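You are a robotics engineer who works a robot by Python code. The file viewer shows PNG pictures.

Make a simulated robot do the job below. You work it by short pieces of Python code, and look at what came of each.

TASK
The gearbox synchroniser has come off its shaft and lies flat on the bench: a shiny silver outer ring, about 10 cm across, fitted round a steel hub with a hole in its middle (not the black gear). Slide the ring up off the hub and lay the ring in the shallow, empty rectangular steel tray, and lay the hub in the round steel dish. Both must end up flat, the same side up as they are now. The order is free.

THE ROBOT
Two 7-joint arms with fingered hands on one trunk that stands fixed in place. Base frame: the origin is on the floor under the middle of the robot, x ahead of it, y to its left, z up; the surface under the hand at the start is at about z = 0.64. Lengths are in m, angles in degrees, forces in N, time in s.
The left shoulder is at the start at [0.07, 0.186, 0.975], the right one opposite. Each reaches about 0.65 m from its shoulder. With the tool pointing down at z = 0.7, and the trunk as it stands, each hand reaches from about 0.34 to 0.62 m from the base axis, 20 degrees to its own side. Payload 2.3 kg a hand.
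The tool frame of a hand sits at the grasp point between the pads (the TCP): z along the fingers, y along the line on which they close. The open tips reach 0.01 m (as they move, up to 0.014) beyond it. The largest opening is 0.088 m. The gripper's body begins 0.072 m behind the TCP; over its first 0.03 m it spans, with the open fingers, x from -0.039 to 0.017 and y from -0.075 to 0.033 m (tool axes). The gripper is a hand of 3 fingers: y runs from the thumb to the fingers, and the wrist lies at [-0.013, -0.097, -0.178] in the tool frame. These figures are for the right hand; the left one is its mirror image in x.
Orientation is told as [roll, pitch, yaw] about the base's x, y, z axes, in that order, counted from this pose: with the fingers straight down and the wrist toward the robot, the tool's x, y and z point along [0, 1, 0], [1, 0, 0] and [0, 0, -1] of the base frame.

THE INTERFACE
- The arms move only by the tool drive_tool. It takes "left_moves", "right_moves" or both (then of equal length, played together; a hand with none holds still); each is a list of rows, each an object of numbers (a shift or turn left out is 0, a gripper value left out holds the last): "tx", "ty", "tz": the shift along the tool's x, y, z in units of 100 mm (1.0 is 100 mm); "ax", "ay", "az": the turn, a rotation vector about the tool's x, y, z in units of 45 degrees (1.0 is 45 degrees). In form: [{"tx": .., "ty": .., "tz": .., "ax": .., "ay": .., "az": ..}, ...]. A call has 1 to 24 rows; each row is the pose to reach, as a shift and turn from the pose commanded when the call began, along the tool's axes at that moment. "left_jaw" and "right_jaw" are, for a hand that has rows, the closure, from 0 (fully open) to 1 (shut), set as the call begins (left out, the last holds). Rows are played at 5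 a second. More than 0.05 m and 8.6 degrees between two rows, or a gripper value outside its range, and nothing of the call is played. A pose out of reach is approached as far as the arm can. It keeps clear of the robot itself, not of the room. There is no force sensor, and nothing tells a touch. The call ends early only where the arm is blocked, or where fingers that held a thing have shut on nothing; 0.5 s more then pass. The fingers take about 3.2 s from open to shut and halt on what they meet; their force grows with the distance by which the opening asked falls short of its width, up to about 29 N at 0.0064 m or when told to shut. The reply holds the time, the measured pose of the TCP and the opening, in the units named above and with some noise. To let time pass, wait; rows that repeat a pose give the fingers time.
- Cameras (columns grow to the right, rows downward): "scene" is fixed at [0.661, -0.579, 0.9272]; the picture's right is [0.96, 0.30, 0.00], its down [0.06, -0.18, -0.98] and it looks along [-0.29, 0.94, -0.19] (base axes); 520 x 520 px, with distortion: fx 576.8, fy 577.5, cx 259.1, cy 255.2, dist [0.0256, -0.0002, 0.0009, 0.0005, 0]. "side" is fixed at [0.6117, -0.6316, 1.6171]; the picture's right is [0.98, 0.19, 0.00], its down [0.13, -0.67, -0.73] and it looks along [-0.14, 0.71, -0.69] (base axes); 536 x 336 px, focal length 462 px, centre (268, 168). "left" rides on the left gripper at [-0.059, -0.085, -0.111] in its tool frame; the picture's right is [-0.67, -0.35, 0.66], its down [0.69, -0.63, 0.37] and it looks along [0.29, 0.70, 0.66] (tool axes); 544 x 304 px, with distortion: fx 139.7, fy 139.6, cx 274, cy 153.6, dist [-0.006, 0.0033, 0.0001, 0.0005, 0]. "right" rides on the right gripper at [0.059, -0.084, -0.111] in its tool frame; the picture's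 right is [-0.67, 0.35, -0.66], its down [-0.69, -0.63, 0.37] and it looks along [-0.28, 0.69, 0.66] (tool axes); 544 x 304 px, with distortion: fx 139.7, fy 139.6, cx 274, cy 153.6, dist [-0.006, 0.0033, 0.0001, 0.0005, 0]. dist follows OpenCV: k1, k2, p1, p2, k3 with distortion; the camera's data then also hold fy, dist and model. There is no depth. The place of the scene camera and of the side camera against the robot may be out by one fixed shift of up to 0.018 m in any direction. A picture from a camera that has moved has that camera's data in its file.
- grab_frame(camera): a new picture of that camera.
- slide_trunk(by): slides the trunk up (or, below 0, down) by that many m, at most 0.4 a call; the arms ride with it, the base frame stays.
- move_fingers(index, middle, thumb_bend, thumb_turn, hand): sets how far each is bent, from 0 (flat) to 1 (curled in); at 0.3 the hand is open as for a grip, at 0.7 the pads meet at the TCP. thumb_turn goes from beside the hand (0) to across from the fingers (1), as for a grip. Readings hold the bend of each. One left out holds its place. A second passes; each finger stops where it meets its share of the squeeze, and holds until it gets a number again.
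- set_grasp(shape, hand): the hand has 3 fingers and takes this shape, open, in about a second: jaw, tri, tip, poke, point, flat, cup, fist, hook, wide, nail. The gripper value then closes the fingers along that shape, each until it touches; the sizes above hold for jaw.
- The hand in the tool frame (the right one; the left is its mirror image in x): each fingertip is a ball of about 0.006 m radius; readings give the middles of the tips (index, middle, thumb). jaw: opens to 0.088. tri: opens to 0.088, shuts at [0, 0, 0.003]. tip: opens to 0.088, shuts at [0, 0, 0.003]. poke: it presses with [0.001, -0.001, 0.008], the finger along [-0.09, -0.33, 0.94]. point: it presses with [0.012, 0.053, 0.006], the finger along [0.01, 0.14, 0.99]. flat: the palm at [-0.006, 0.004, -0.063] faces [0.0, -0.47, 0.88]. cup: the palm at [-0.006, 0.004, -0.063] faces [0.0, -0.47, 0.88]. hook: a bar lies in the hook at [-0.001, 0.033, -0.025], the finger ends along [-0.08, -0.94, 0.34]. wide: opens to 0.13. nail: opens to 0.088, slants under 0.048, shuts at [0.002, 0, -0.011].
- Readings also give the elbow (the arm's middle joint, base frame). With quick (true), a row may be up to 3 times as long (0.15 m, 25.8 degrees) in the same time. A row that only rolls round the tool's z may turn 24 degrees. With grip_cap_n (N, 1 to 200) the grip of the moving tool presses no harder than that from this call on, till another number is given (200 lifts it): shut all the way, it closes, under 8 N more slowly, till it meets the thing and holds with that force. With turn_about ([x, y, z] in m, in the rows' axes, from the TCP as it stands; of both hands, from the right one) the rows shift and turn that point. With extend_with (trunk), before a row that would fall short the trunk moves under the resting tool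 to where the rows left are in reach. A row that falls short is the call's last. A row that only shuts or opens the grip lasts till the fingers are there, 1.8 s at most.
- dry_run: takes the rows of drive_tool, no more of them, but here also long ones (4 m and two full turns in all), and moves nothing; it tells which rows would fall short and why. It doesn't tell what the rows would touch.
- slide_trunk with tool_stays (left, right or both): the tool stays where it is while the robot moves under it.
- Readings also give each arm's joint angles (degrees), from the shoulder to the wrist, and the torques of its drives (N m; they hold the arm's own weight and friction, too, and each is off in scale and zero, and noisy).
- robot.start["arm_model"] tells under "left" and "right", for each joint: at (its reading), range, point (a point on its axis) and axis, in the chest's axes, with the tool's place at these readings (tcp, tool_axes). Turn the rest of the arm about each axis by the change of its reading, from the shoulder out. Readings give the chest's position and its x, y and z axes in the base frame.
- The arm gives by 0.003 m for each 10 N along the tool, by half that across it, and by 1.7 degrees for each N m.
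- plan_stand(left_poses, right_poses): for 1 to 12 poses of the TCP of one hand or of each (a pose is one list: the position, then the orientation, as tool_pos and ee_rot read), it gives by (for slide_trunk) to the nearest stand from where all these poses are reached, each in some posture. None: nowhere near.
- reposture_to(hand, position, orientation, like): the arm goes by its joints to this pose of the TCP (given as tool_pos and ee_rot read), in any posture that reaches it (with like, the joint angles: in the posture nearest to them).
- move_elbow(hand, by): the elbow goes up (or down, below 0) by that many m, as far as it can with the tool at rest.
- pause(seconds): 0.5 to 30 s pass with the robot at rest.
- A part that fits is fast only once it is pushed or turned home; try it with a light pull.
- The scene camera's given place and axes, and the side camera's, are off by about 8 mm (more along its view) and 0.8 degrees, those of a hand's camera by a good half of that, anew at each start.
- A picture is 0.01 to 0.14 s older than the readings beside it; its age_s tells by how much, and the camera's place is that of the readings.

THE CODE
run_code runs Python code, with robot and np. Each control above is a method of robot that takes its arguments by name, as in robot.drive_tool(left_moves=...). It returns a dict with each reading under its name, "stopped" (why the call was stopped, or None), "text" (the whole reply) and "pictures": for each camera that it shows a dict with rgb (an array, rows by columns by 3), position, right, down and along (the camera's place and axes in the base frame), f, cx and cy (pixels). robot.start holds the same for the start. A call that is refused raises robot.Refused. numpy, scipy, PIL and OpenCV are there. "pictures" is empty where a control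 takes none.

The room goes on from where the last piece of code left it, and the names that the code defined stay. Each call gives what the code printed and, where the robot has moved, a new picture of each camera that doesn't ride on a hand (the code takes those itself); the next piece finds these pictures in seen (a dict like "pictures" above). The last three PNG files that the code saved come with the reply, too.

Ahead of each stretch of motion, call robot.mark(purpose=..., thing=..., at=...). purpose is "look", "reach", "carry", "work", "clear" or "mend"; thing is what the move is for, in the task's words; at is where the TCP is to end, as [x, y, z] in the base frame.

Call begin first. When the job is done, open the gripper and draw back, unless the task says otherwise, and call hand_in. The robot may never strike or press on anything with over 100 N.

Request:
begin()

```text
The code runs in /workdir/runs/start0.
clock: 0.0
left_tool_pos: [0.2731, 0.3642, 0.9402]
left_ee_rot: [-0.1, 0.1, 0.0]
left_gripper_width: 0.0876
left_shape: jaw
left_bend: [0.3, 0.3, 0.3, 0.97]
left_fingertips: [[-0.0054, 0.0489, 0.002], [0.0086, 0.0502, 0.0024], [-0.0002, -0.0499, 0.0019]]
left_joint angles: [155.3, -9.2, -81.2, 120.5, -112.8, 73.2, 74.2]
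left_joint torques: [2.16, -2.13, -1.73, -1.6, 0.4, 0.1, -0.01]
left_elbow: [0.1702, 0.1727, 1.181]
right_tool_pos: [0.3236, 0.0545, 0.9144]
right_ee_rot: [-0.1, -0.1, 0.1]
right_gripper_width: 0.0876
right_shape: jaw
right_bend: [0.3, 0.3, 0.3, 0.97]
right_fingertips: [[0.0051, 0.0495, 0.0018], [-0.0095, 0.0499, 0.0029], [-0.001, -0.0506, 0.0009]]
right_joint angles: [136.4, 0.8, 82.4, 107.6, 96.6, 80.1, -74.5]
right_joint torques: [4.09, 2.08, 2.05, -1.62, -0.37, 0.03, 0.02]
right_elbow: [0.2299, -0.165, 1.1383]
trunk travel left (down, up): [-0.533, 0.307]
chest position: [0.004, 0.0028, 0.9754]
chest axes: [[1.0, -0.0002, -0.0034], [0.0002, 1.0, -0.002], [0.0034, 0.002, 1.0]]
at 0 s; pictures: scene, side
```

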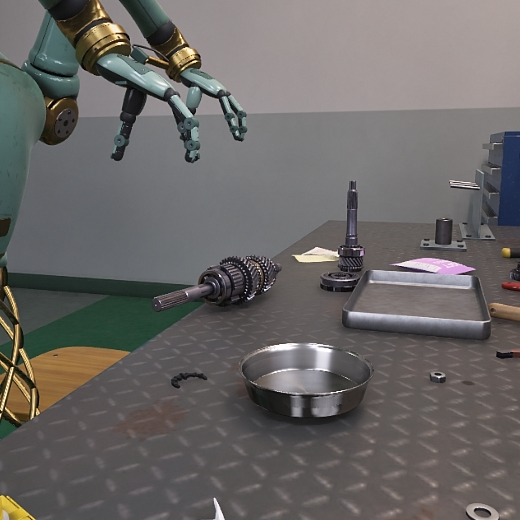

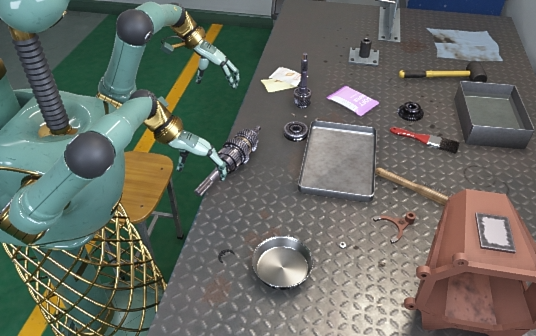

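```python
import cv2, json
from PIL import Image
print(robot.start.keys())
print(robot.start['arm_model'])
P={}
for c in ['scene','side','left','right']:
    r=robot.grab_frame(camera=c)
    p=r['pictures'][c]; P[c]=p
    print(c,{k:v for k,v in p.items() if k!='rgb'})
def crop(p,x0,y0,x1,y1,s,name):
    im=p['rgb'] if isinstance(p,dict) else p
    a=cv2.resize(im[y0:y1,x0:x1],None,fx=s,fy=s,interpolation=cv2.INTER_CUBIC)
    Image.fromarray(a).save(name); return a
crop(P['scene'],300,230,400,310,10,'a.png')
crop(P['side'],265,80,345,160,12,'b.png')
Image.fromarray(cv2.resize(np.vstack([P['left']['rgb'],P['right']['rgb']]),None,fx=2,fy=2,interpolation=cv2.INTER_CUBIC)).save('c.png')
```

```text
dict_keys(['stopped', 'text', 'clock', 'left_tool_pos', 'left_ee_rot', 'left_gripper_width', 'left_shape', 'left_bend', 'left_fingertips', 'left_joint angles', 'left_joint torques', 'left_elbow', 'right_tool_pos', 'right_ee_rot', 'right_gripper_width', 'right_shape', 'right_bend', 'right_fingertips', 'right_joint angles', 'right_joint torques', 'right_elbow', 'trunk travel left (down, up)', 'chest position', 'chest axes', 'pictures', 'arm_model'])
{'left': {'at': [155.31, -9.22, -81.23, 120.52, -112.8, 73.23, 74.23], 'range': [[-66.0, 170.0], [-23.0, 147.0], [-147.0, 147.0], [2.0, 144.0], [-164.0, 164.0], [-115.0, 115.0], [-172.0, 172.0]], 'point': [[0.0667, 0.1303, 0.0002], [0.0667, 0.184, 0.0003], [0.0948, 0.1729, 0.0619], [0.1651, 0.1694, 0.2077], [0.1734, 0.2399, 0.2005], [0.1689, 0.3724, 0.1452], [0.2022, 0.3725, 0.1015]], 'axis': [[0.0, -1.0, -0.002], [-0.91, -0.0008, 0.4146], [-0.4092, 0.1621, -0.8979], [-0.8892, 0.1496, 0.4323], [0.0317, -0.9226, 0.3845], [-0.7653, -0.2699, -0.5844], [-0.6064, -0.0021, 0.7951]], 'slides': [False, False, False, False, False, False, False],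 'tcp': [0.2668, 0.3602, -0.0321], 'tool_axes': [[0.0002, 1.0, 0.0029], [1.0, -0.0002, 0.0058], [0.0058, 0.0029, -1.0]]}, 'right': {'at': [136.44, 0.83, 82.39, 107.56, 96.65, 80.06, -74.52], 'range': [[-66.0, 170.0], [-23.0, 147.0], [-147.0, 147.0], [2.0, 144.0], [-164.0, 164.0], [-115.0, 115.0], [-172.0, 172.0]], 'point': [[0.0667, -0.1342, -0.0003], [0.0667, -0.1879, -0.0004], [0.1139, -0.189, 0.0495], [0.2263, -0.1687, 0.1641], [0.2349, -0.098, 0.1596], [0.2197, 0.0384, 0.1174], [0.2531, 0.0386, 0.0737]], 'axis': [[0.0, -1.0, -0.002], [0.727, 0.0014, -0.6867], [0.6866, -0.016, 0.7269], [-0.7193, 0.131, 0.6823], [-0.1059, 0.9499, -0.2941], [-0.7653, -0.2667, -0.5858], [0.6071, 0.0035, -0.7946]], 'slides': [False, False, False, False, False, False, False], 'tcp': [0.3177, 0.0518, -0.0598], 'tool_axes': [[-0.0019, 1.0, 0.0029], [1.0, 0.0019, 0.0066], [0.0066, 0.0029, -1.0]]}}
scene {'position': array([ 0.661 , -0.579 ,  0.9272]), 'right': array([0.9554, 0.2953, 0.    ]), 'down': array([ 0.0564, -0.1824, -0.9816]), 'along': array([-0.2899,  0.9378, -0.1909]), 'f': 576.8, 'cx': 259.1, 'cy': 255.2, 'fy': 577.5, 'dist': array([ 0.0256, -0.0002,  0.0009,  0.0005,  0.    ]), 'model': 'radial', 'age_s': 0.114}
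side {'position': array([ 0.6117, -0.6316,  1.6171]), 'right': array([0.981, 0.194, 0.   ]), 'down': array([ 0.1335, -0.6749, -0.7258]), 'along': array([-0.1408,  0.712 , -0.6879]), 'f': 461.6, 'cx': 268.0, 'cy': 168.0, 'age_s': 0.121}
left {'position': array([0.1887, 0.3057, 1.0519]), 'right': array([-0.3504, -0.6712, -0.6533]), 'down': array([-0.6288,  0.6855, -0.367 ]), 'along': array([ 0.6942,  0.2823, -0.6622]), 'f': 139.7, 'cx': 274.0, 'cy': 153.6, 'fy': 139.6, 'dist': array([-0.006 ,  0.0033,  0.0001,  0.0005,  0.    ]), 'model': 'radial', 'age_s': 0.108}
right {'position': array([0.239 , 0.1141, 1.0242]), 'right': array([ 0.3504, -0.6684,  0.6561]), 'down': array([-0.6285, -0.6871, -0.3645]), 'along': array([ 0.6945, -0.2847, -0.6609]), 'f': 139.7, 'cx': 274.0, 'cy': 153.6, 'fy': 139.6, 'dist': array([-0.006 ,  0.0033,  0.0001,  0.0005,  0.    ]), 'model': 'radial', 'age_s': 0.101}
at 0 s; pictures: a.png, b.png, c.png
```

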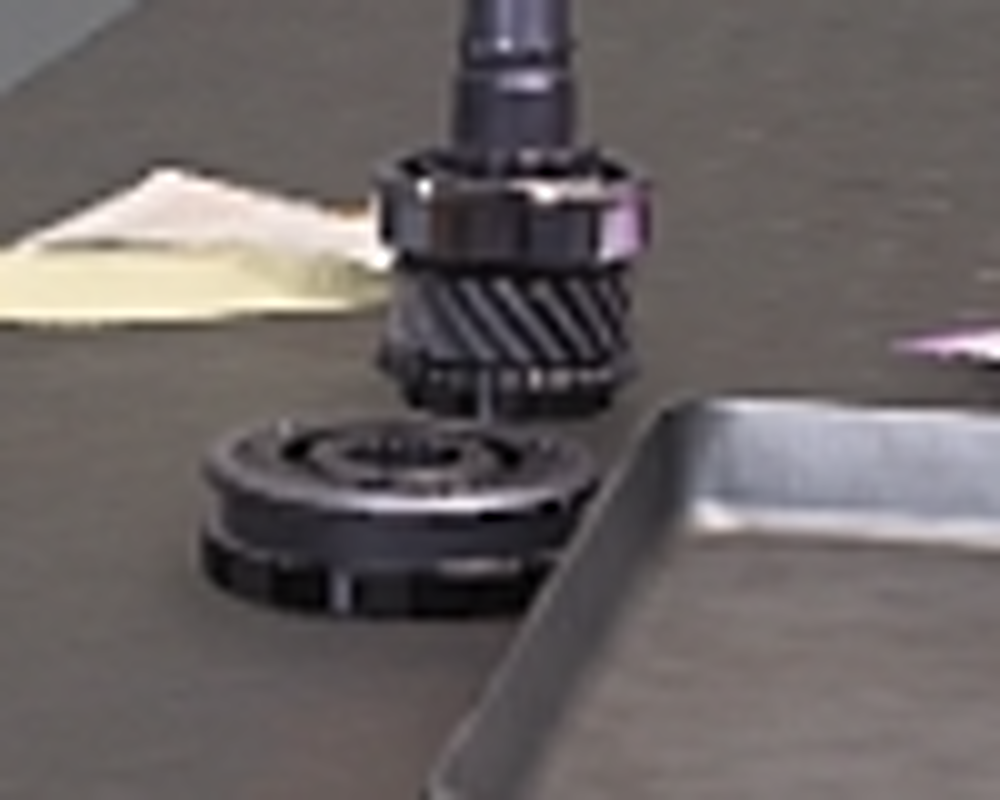

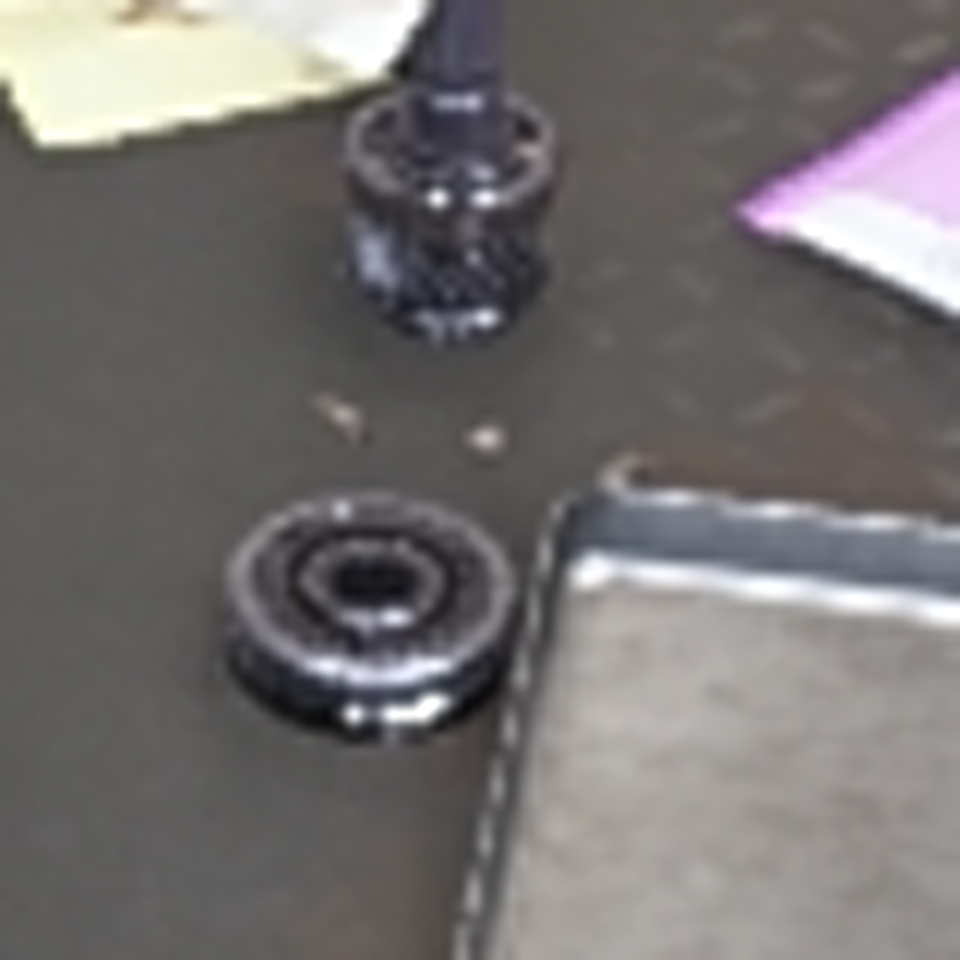

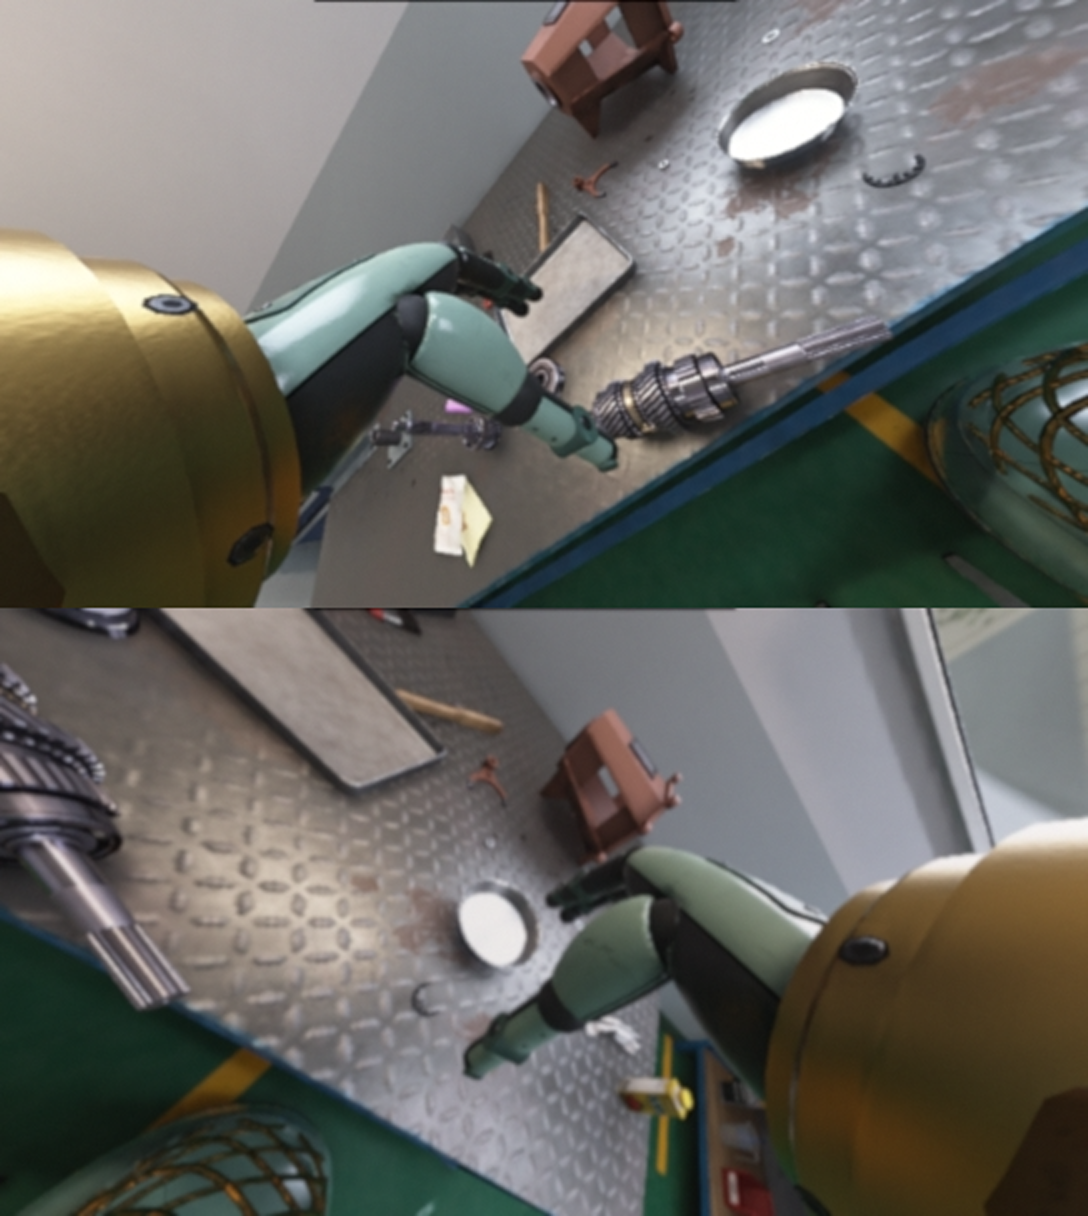

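```python
def avg(c,n=8):
    ims=[]
    for i in range(n):
        p=robot.grab_frame(camera=c)['pictures'][c]; ims.append(p['rgb'].astype(float))
    p=dict(p); p['rgb']=np.clip(np.mean(ims,0),0,255).astype(np.uint8); return p
for c in P: P[c]=avg(c)
def KD(p):
    K=np.array([[p['f'],0,p['cx']],[0,p.get('fy',p['f']),p['cy']],[0,0,1.]]); D=np.array(p.get('dist',np.zeros(5)),float); return K,D
def Rm(p): return np.array([p['right'],p['down'],p['along']],float)
def ray(p,uv):
    K,D=KD(p); n=cv2.undistortPoints(np.array([[uv]],float),K,D)[0,0]
    d=Rm(p).T@np.array([n[0],n[1],1]); return np.array(p['position'],float),d/np.linalg.norm(d)
def onz(p,uv,z):
    o,d=ray(p,uv); return o+d*(z-o[2])/d[2]
def proj(p,X):
    K,D=KD(p); X=np.atleast_2d(X); Xc=(X-p['position'])@Rm(p).T
    return cv2.projectPoints(Xc.reshape(-1,1,3),np.zeros(3),np.zeros(3),K,D)[0].reshape(-1,2)
def tri(obs):
    A=np.zeros((3,3));b=np.zeros(3)
    for p,uv in obs:
        o,d=ray(p,uv);M=np.eye(3)-np.outer(d,d);A+=M;b+=M@o
    X=np.linalg.solve(A,b); return X,[np.round(proj(p,X)[0]-uv,1) for p,uv in obs]
np.set_printoptions(precision=4,suppress=True)
print('sync top',tri([(P['scene'],(300+40.3-.5,230+45.5-.5)),(P['side'],(265+372/12-.5,80+582/12-.5))]))
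print('nut',tri([(P['scene'],(437.5,375)),(P['side'],(343,244.5)),(P['left'],(331.5,82)),(P['right'],(245,117))]))
for h in ['left','right']:
    tcp=np.array(robot.start[h+'_tool_pos']); R0=np.array([[0,1,0],[1,0,0],[0,0,-1.]]).T
    T=tcp+np.array(robot.start[h+'_fingertips'])@R0.T
    print(h,proj(P['scene'],T),proj(P['side'],T))
crop(P['scene'],0,0,520,520,2.5,'a.png')
crop(P['side'],136,0,536,336,3.5,'b.png')
crop(P['left'],200,20,460,300,5,'c.png')
```

```text
sync top (array([0.4738, 0.5639, 0.6628]), [array([-2.8,  0.1]), array([ 1.7, -0.1])])
nut (array([0.6646, 0.1254, 0.6475]), [array([-6.6, -0.8]), array([1.5, 0.5]), array([-1.8,  1.7]), array([1.8, 1.1])])
left [[231.337  136.1784]
 [234.837  136.5039]
 [179.1231 136.3081]] [[232.967   86.4282]
 [234.7615  83.7082]
 [197.4865  81.2997]]
right [[186.2525 155.3613]
 [181.3976 156.5772]
 [109.0568 154.1086]] [[222.3251 173.9311]
 [220.757  178.9269]
 [177.7365 169.3957]]
at 0 s; pictures: a.png, b.png, c.png
```

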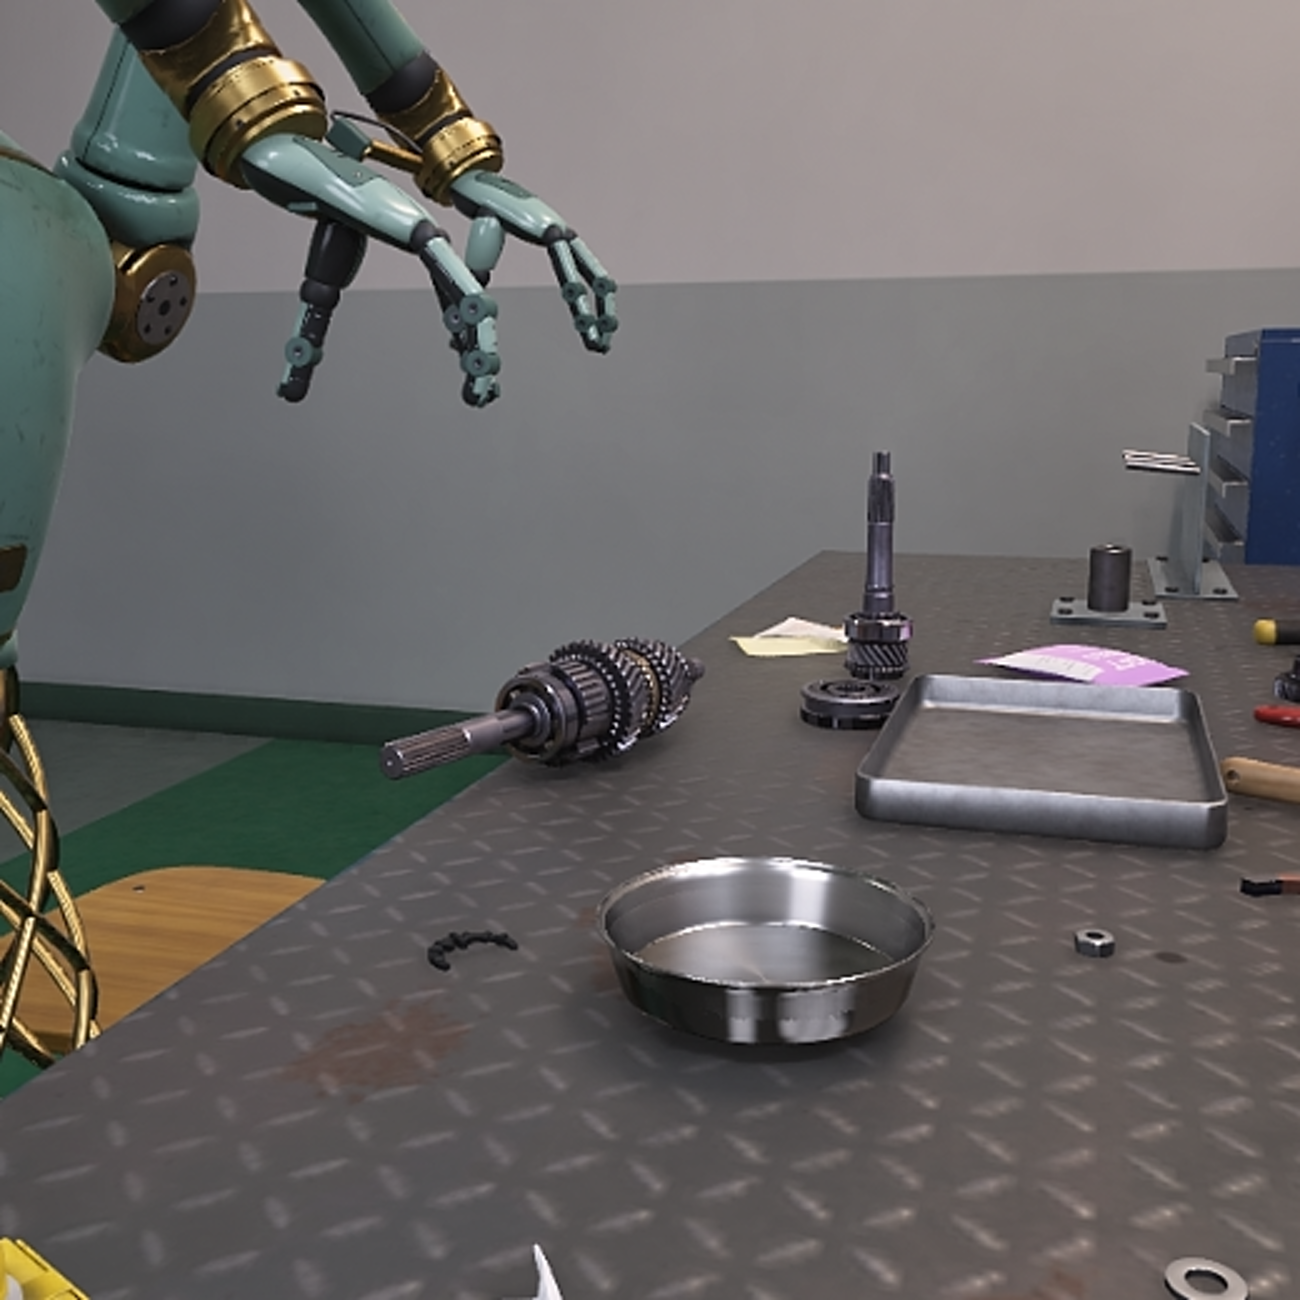

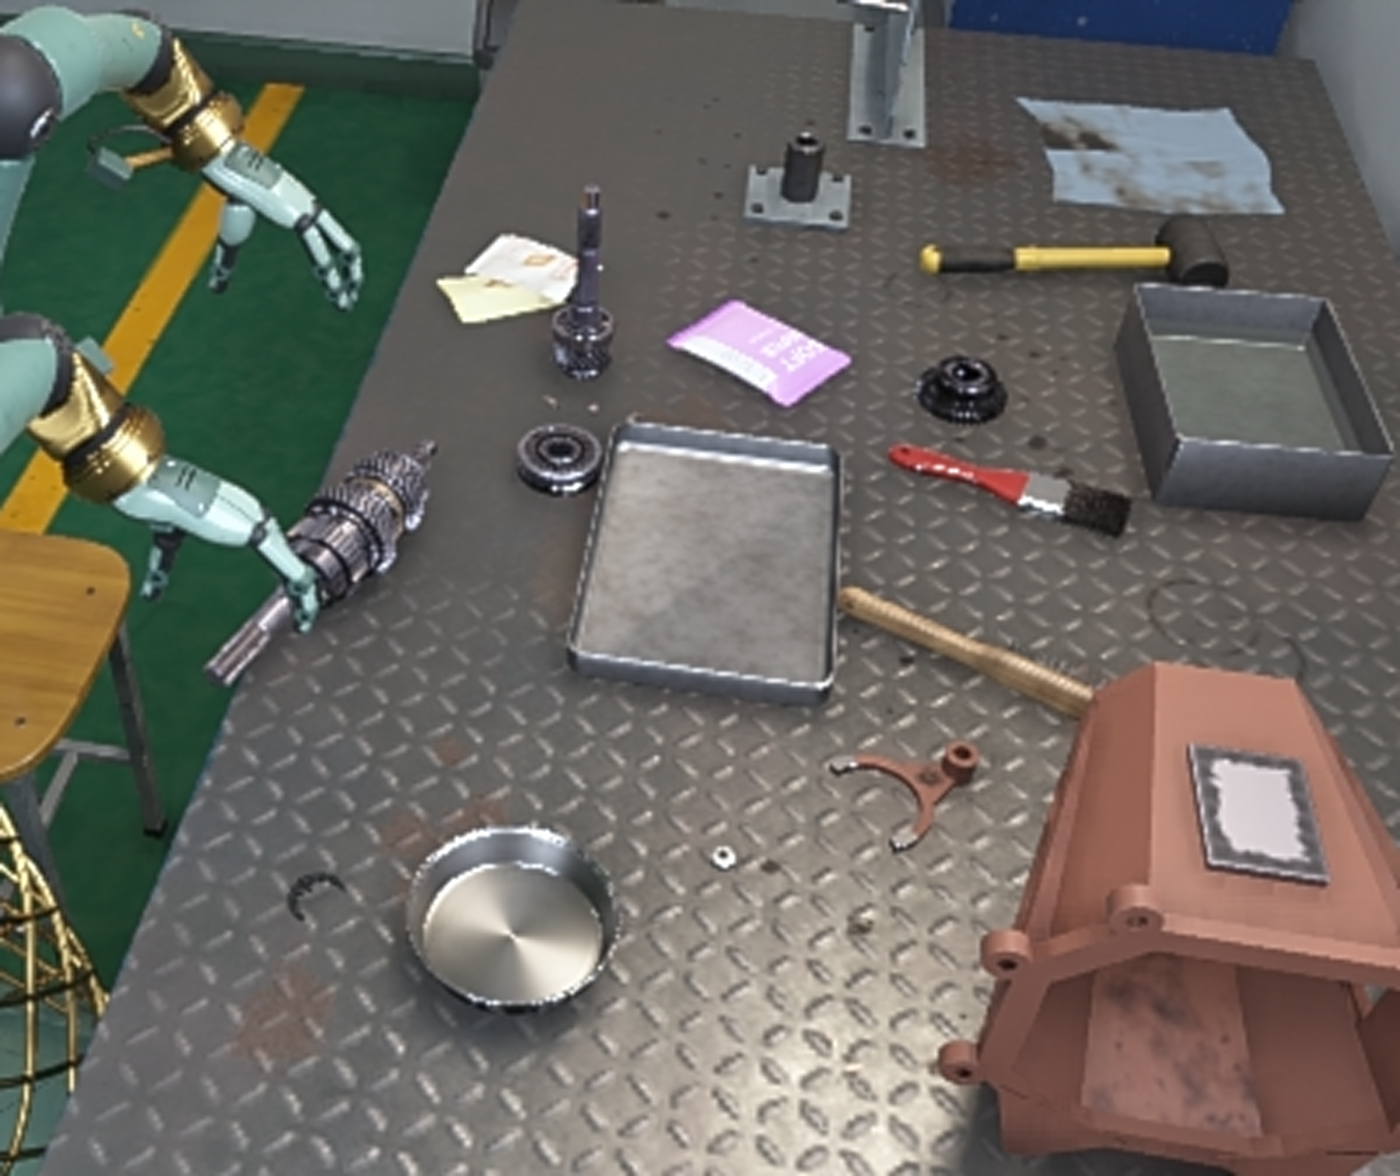

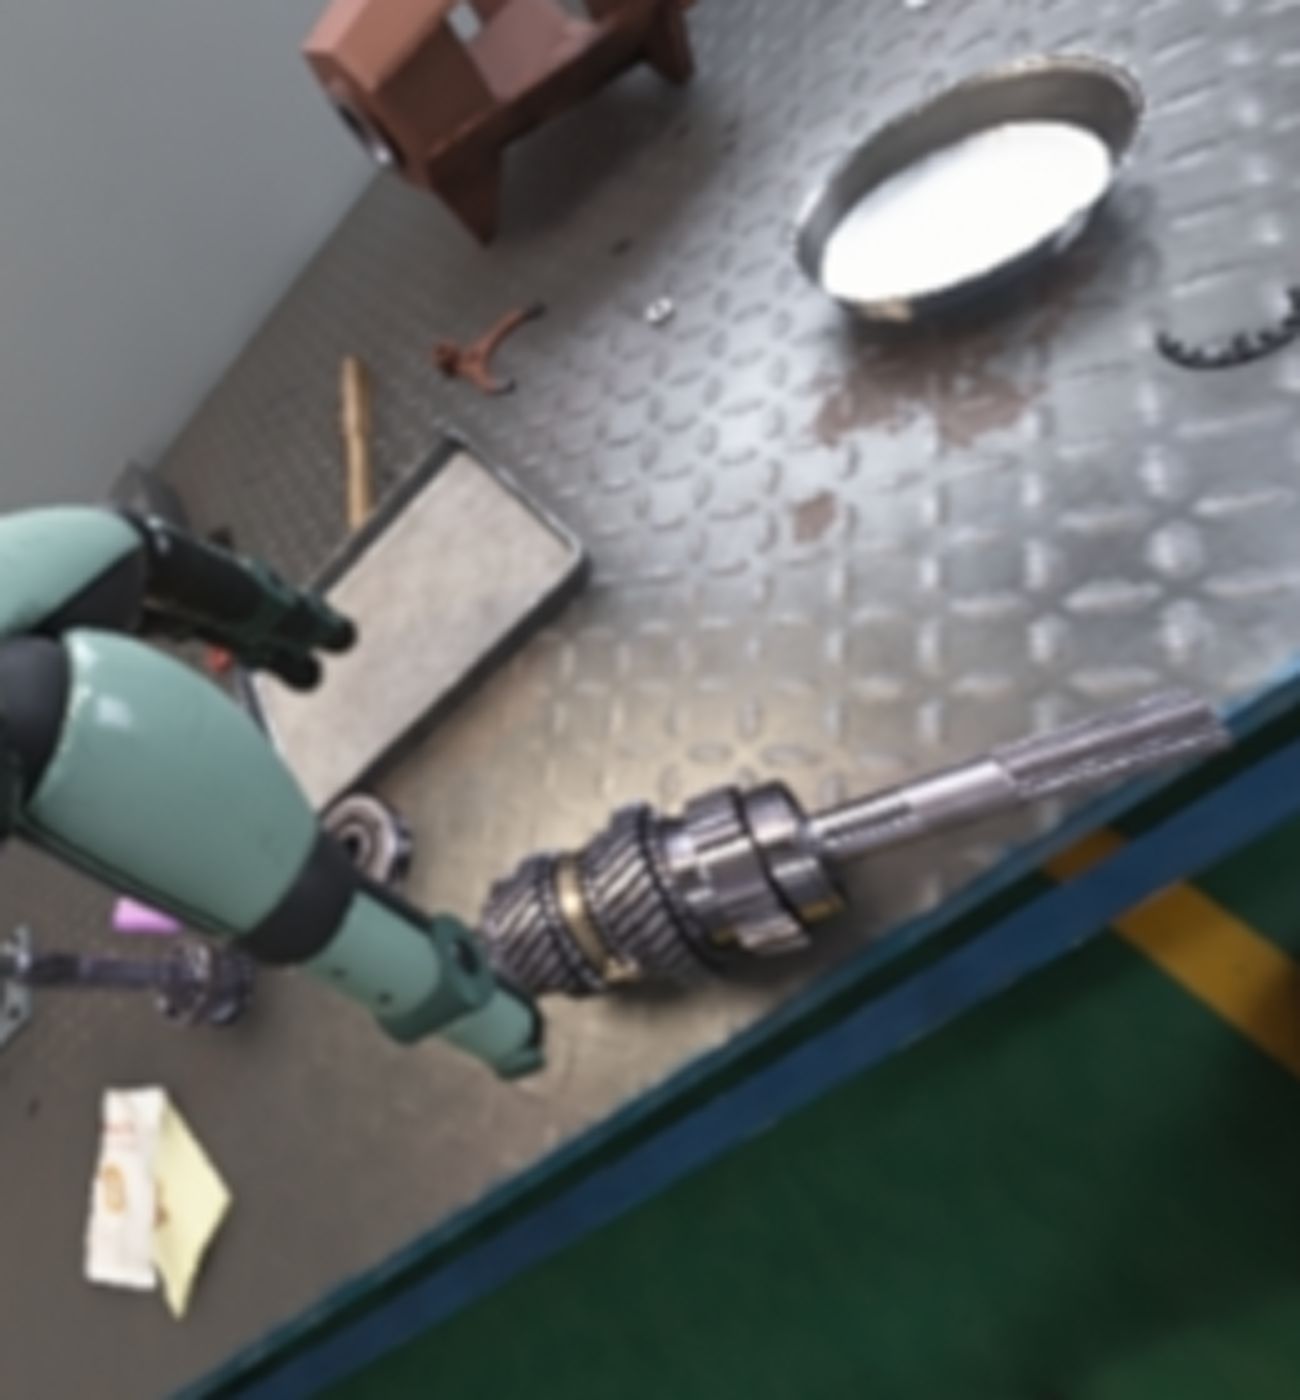

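```python
def gcrop(p,x0,y0,x1,y1,s,step=10,pts=None):
    im=p['rgb'] if isinstance(p,dict) else p
    a=cv2.resize(im[y0:y1,x0:x1],None,fx=s,fy=s,interpolation=cv2.INTER_CUBIC).copy()
    for x in range((x0//step+1)*step,x1,step):
        X=int((x-x0+.5)*s); cv2.line(a,(X,0),(X,8),(255,255,0),1); cv2.putText(a,str(x),(X-12,20),0,.4,(255,255,0),1)
        for y in range((y0//step+1)*step,y1,step):
            Y=int((y-y0+.5)*s); cv2.circle(a,(X,Y),1,(255,255,0),-1)
    for y in range((y0//step+1)*step,y1,step):
        Y=int((y-y0+.5)*s); cv2.putText(a,str(y),(0,Y+4),0,.4,(255,255,0),1)
    if pts is not None:
        for u,v in pts: cv2.circle(a,(int((u-x0+.5)*s),int((v-y0+.5)*s)),2,(255,0,0),-1)
    return a
def save(a,n): Image.fromarray(a).save(n)
save(gcrop(P['scene'],100,90,260,175,9),'a.png')
save(gcrop(P['side'],165,55,255,200,9),'b.png')
save(gcrop(P['right'],0,0,340,260,4,20),'c.png')
```

```text
at 0 s; pictures: a.png, b.png, c.png
```

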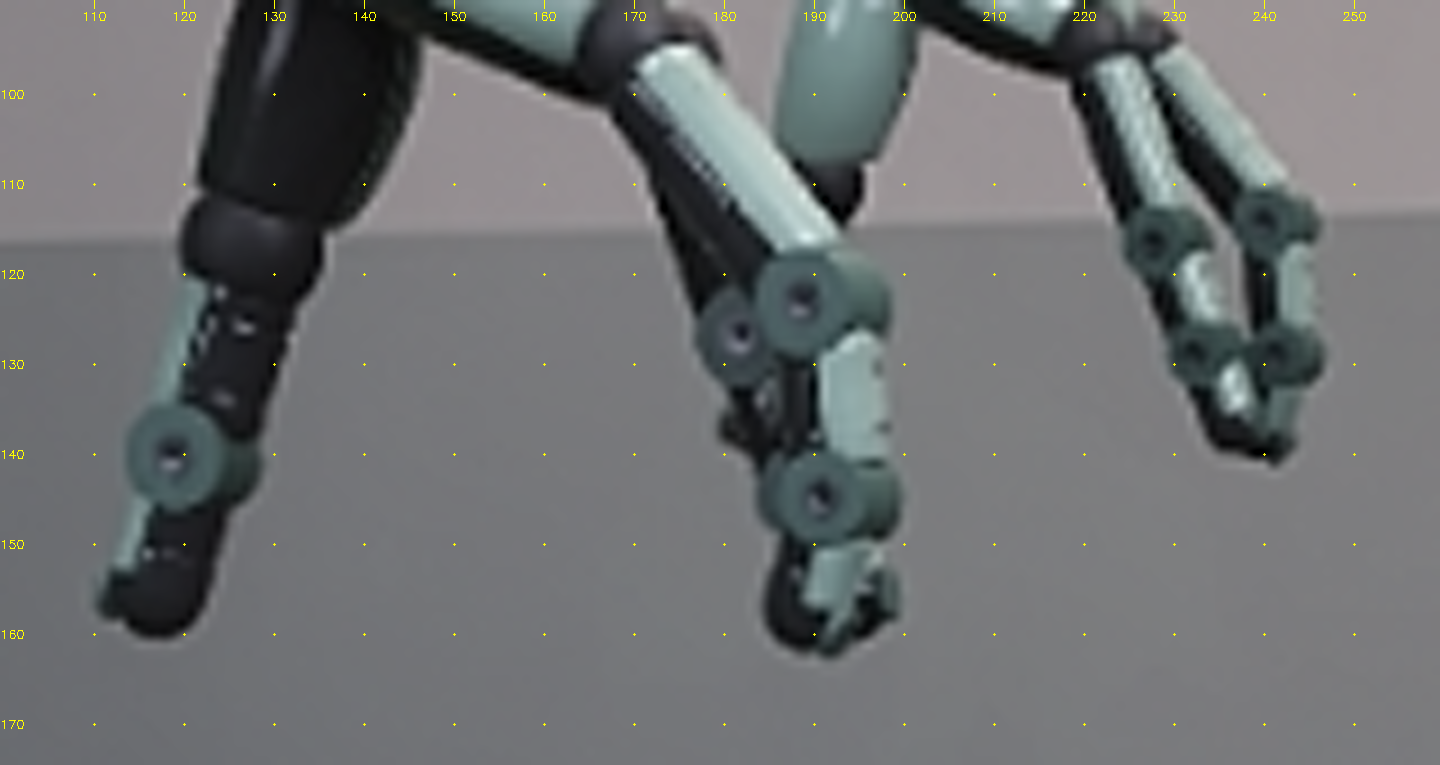

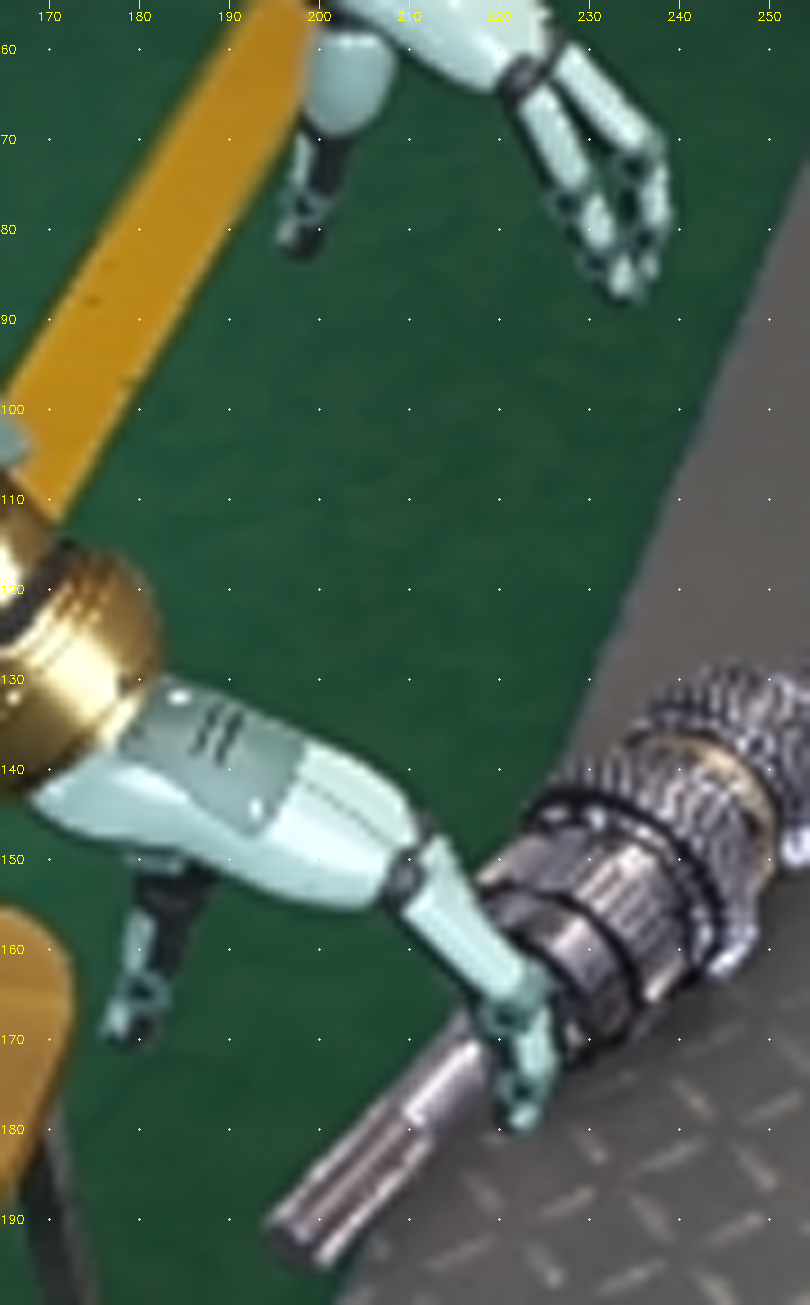

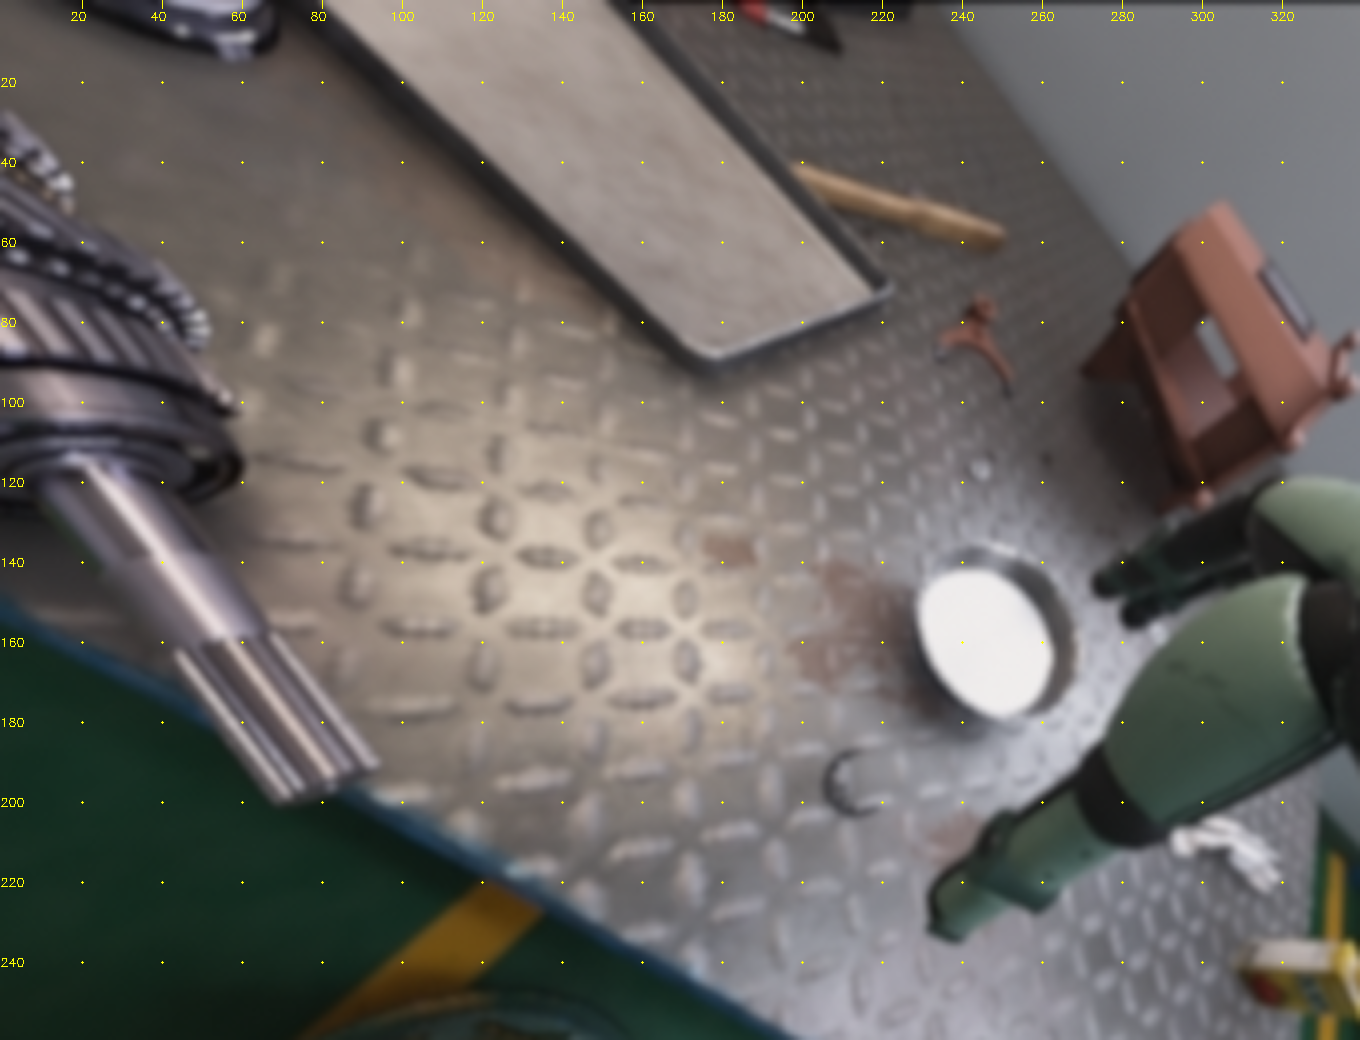

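```python
from scipy.optimize import least_squares
from scipy.spatial.transform import Rotation as Ro
R0=np.array([[0,1,0],[1,0,0],[0,0,-1.]]).T
def Rtool(rpy): return Ro.from_euler('xyz',rpy,degrees=True).as_matrix()@R0
def tips(r,h): return np.array(r[h+'_tool_pos'])+np.array(r[h+'_fingertips'])@Rtool(r[h+'_ee_rot']).T
F={
'nut':dict(scene=(437.5,373.5),side=(342.1,243.8),left=(330.9,81.5),right=(245,116.3)),
'oil':dict(scene=(467.5,382.7),side=(355.5,246.9),left=(323.9,68.7),right=(261,114.2)),
'shaft':dict(scene=(155.5,304.3),side=(197,192.5),left=(441.5,162.5),right=(81.5,196)),
'up':dict(scene=(352.3,180.7),side=(304.4,53.5)),
'y1':dict(scene=(291.1,254.3),side=(260.1,79.2),left=(235.5,283.1)),
'y2':dict(scene=(298.7,261.9),side=(267.8,91.5),left=(245.7,258.7)),
'p1':dict(scene=(389.5,263.9),side=(326.1,97.2)),
'p2':dict(scene=(475.5,268.3),side=(378.6,101.8)),
'c1':dict(scene=(205.5,378.3),side=(233.2,253.2),left=(432.1,87.5),right=(214,187.5)),
'c2':dict(scene=(178.3,386.7),side=(221.5,261.8),right=(218.5,202)),
'fork':dict(scene=(496.7,353.9),side=(373.5,219.2),left=(301.9,96.5),right=(233.5,89.5)),
'post':dict(scene=(443.5,218.3),side=(365.8,39.2)),
'rust':dict(side=(263.8,213.8),left=(362.5,122.5),right=(182,137.5)),
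'sync':dict(scene=(339.8,275),side=(295.5,128),left=(270,189.5)),
}
TL=tips(robot.start,'left');TR=tips(robot.start,'right')
Kn=[('scene',TR[2],(117.3,155.5)),('scene',TR[1],(189,157)),('scene',TL[0],(236.5,136.5)),('scene',TL[1],(240,137.3)),('scene',TL[2],(184,137)),
    ('side',TR[2],(179.5,168.7)),('side',TR[1],(222,177.8)),('side',TL[2],(198.3,81)),('side',TL[0],(233.3,85.7)),('side',TL[1],(235.3,83.3))]
cams=['scene','side','left','right']
def adj(p,d):
    q=dict(p); Rr=Ro.from_rotvec(d[3:]).as_matrix()
    q['position']=np.array(p['position'])+d[:3]
    for k in ['right','down','along']: q[k]=Rr@np.array(p[k])
    return q
names=list(F)
X0=np.array([tri([(P[c],uv) for c,uv in F[n].items()])[0] for n in names])
def res(x):
    C={c:adj(P[c],x[6*i:6*i+6]) for i,c in enumerate(cams)}
    zt=x[24]; X=x[25:].reshape(-1,3); r=[]
    for i,c in enumerate(cams):
        s=(0.010,np.radians(.6)) if i<2 else (0.003,np.radians(.35))
        r+=list(x[6*i:6*i+3]/s[0])+list(x[6*i+3:6*i+6]/s[1])
    for n,Xi in zip(names,X):
        for c,uv in F[n].items(): r+=list((proj(C[c],Xi)[0]-uv)/.6)
        if n in('oil','rust','y1','y2'): r.append((Xi[2]-zt)/.001)
    for c,Xk,uv in Kn: r+=list((proj(C[c],Xk)[0]-uv)/.7)
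    r.append((zt-.64)/.005)
    return np.array(r)
sol=least_squares(res,np.r_[np.zeros(24),.64,X0.ravel()],loss='soft_l1',x_scale=.01)
x=sol.x; print(sol.cost, x[24]); print(x[:24].reshape(4,6))
C={c:adj(P[c],x[6*i:6*i+6]) for i,c in enumerate(cams)}; dcam={c:x[6*i:6*i+6].copy() for i,c in enumerate(cams)}
for n,Xi in zip(names,x[25:].reshape(-1,3)): print(n,Xi,[np.round(proj(C[c],Xi)[0]-uv,1) for c,uv in F[n].items()])
save(gcrop(P['scene'],310,255,500,345,8),'a.png')
save(gcrop(P['side'],275,110,385,210,12),'b.png')
save(gcrop(P['scene'],314,262,368,298,24,5),'c.png')
```

```text
55.1579221517195 0.6404008448897496
[[-0.0095 -0.0028 -0.0014 -0.0009  0.0091 -0.0009]
 [-0.0031 -0.0085  0.0049  0.0001 -0.0024 -0.0021]
 [ 0.0006  0.0032 -0.0042  0.0049  0.0071  0.0028]
 [ 0.0015 -0.0061 -0.0023 -0.003   0.0005 -0.0026]]
nut [0.6607 0.1254 0.6461] [array([-0.2,  0. ]), array([ 0.6, -0.1]), array([-0.2, -0.3]), array([-0.3,  0.6])]
oil [0.6957 0.1209 0.6408] [array([ 0.1, -0.4]), array([0.3, 1.5]), array([ 2.7, 10.1]), array([-11.9,   0.3])]
shaft [0.2446 0.193  0.6848] [array([ 0.8, -0.1]), array([-0.5,  0.2]), array([0.1, 0.1]), array([0. , 0.1])]
up [0.4655 0.733  0.8425] [array([-0.1,  0. ]), array([ 0.1, -0. ])]
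y1 [0.2885 0.8626 0.6404] [array([-1.1,  0.3]), array([ 0.7, -0.2]), array([-0.3, -0.2])]
y2 [0.3313 0.784  0.6402] [array([ 0.3, -0.6]), array([-0.1,  0.1]), array([0.4, 0.1])]
p1 [0.5501 0.7826 0.6454] [array([-0.,  0.]), array([0., 0.])]
p2 [0.7402 0.7944 0.643 ] [array([-0.,  0.]), array([0., 0.])]
c1 [0.3851 0.0459 0.6395] [array([-0.3,  0.2]), array([ 0. , -0.3]), array([-0.3, -0.4]), array([-0.1, -0.1])]
c2 [0.3633 0.0132 0.6398] [array([-0.3,  0. ]), array([ 0.3, -0. ]), array([-0. , -0.3])]
fork [0.7373 0.2301 0.6415] [array([0. , 0.2]), array([-0.3, -0.2]), array([-0. ,  0.2]), array([ 1.1, -0.4])]
post [0.6694 1.1192 0.715 ] [array([ 0.1, -0. ]), array([-0.2, -0. ])]
rust [0.4356 0.1916 0.6403] [array([-0.3, -0.2]), array([-0.1,  0.3]), array([ 0.4, -0.1])]
sync [0.4689 0.5605 0.6627] [array([0. , 0.1]), array([-0.1, -0.1]), array([-0.1, -0.1])]
at 0 s; pictures: a.png, b.png, c.png
```

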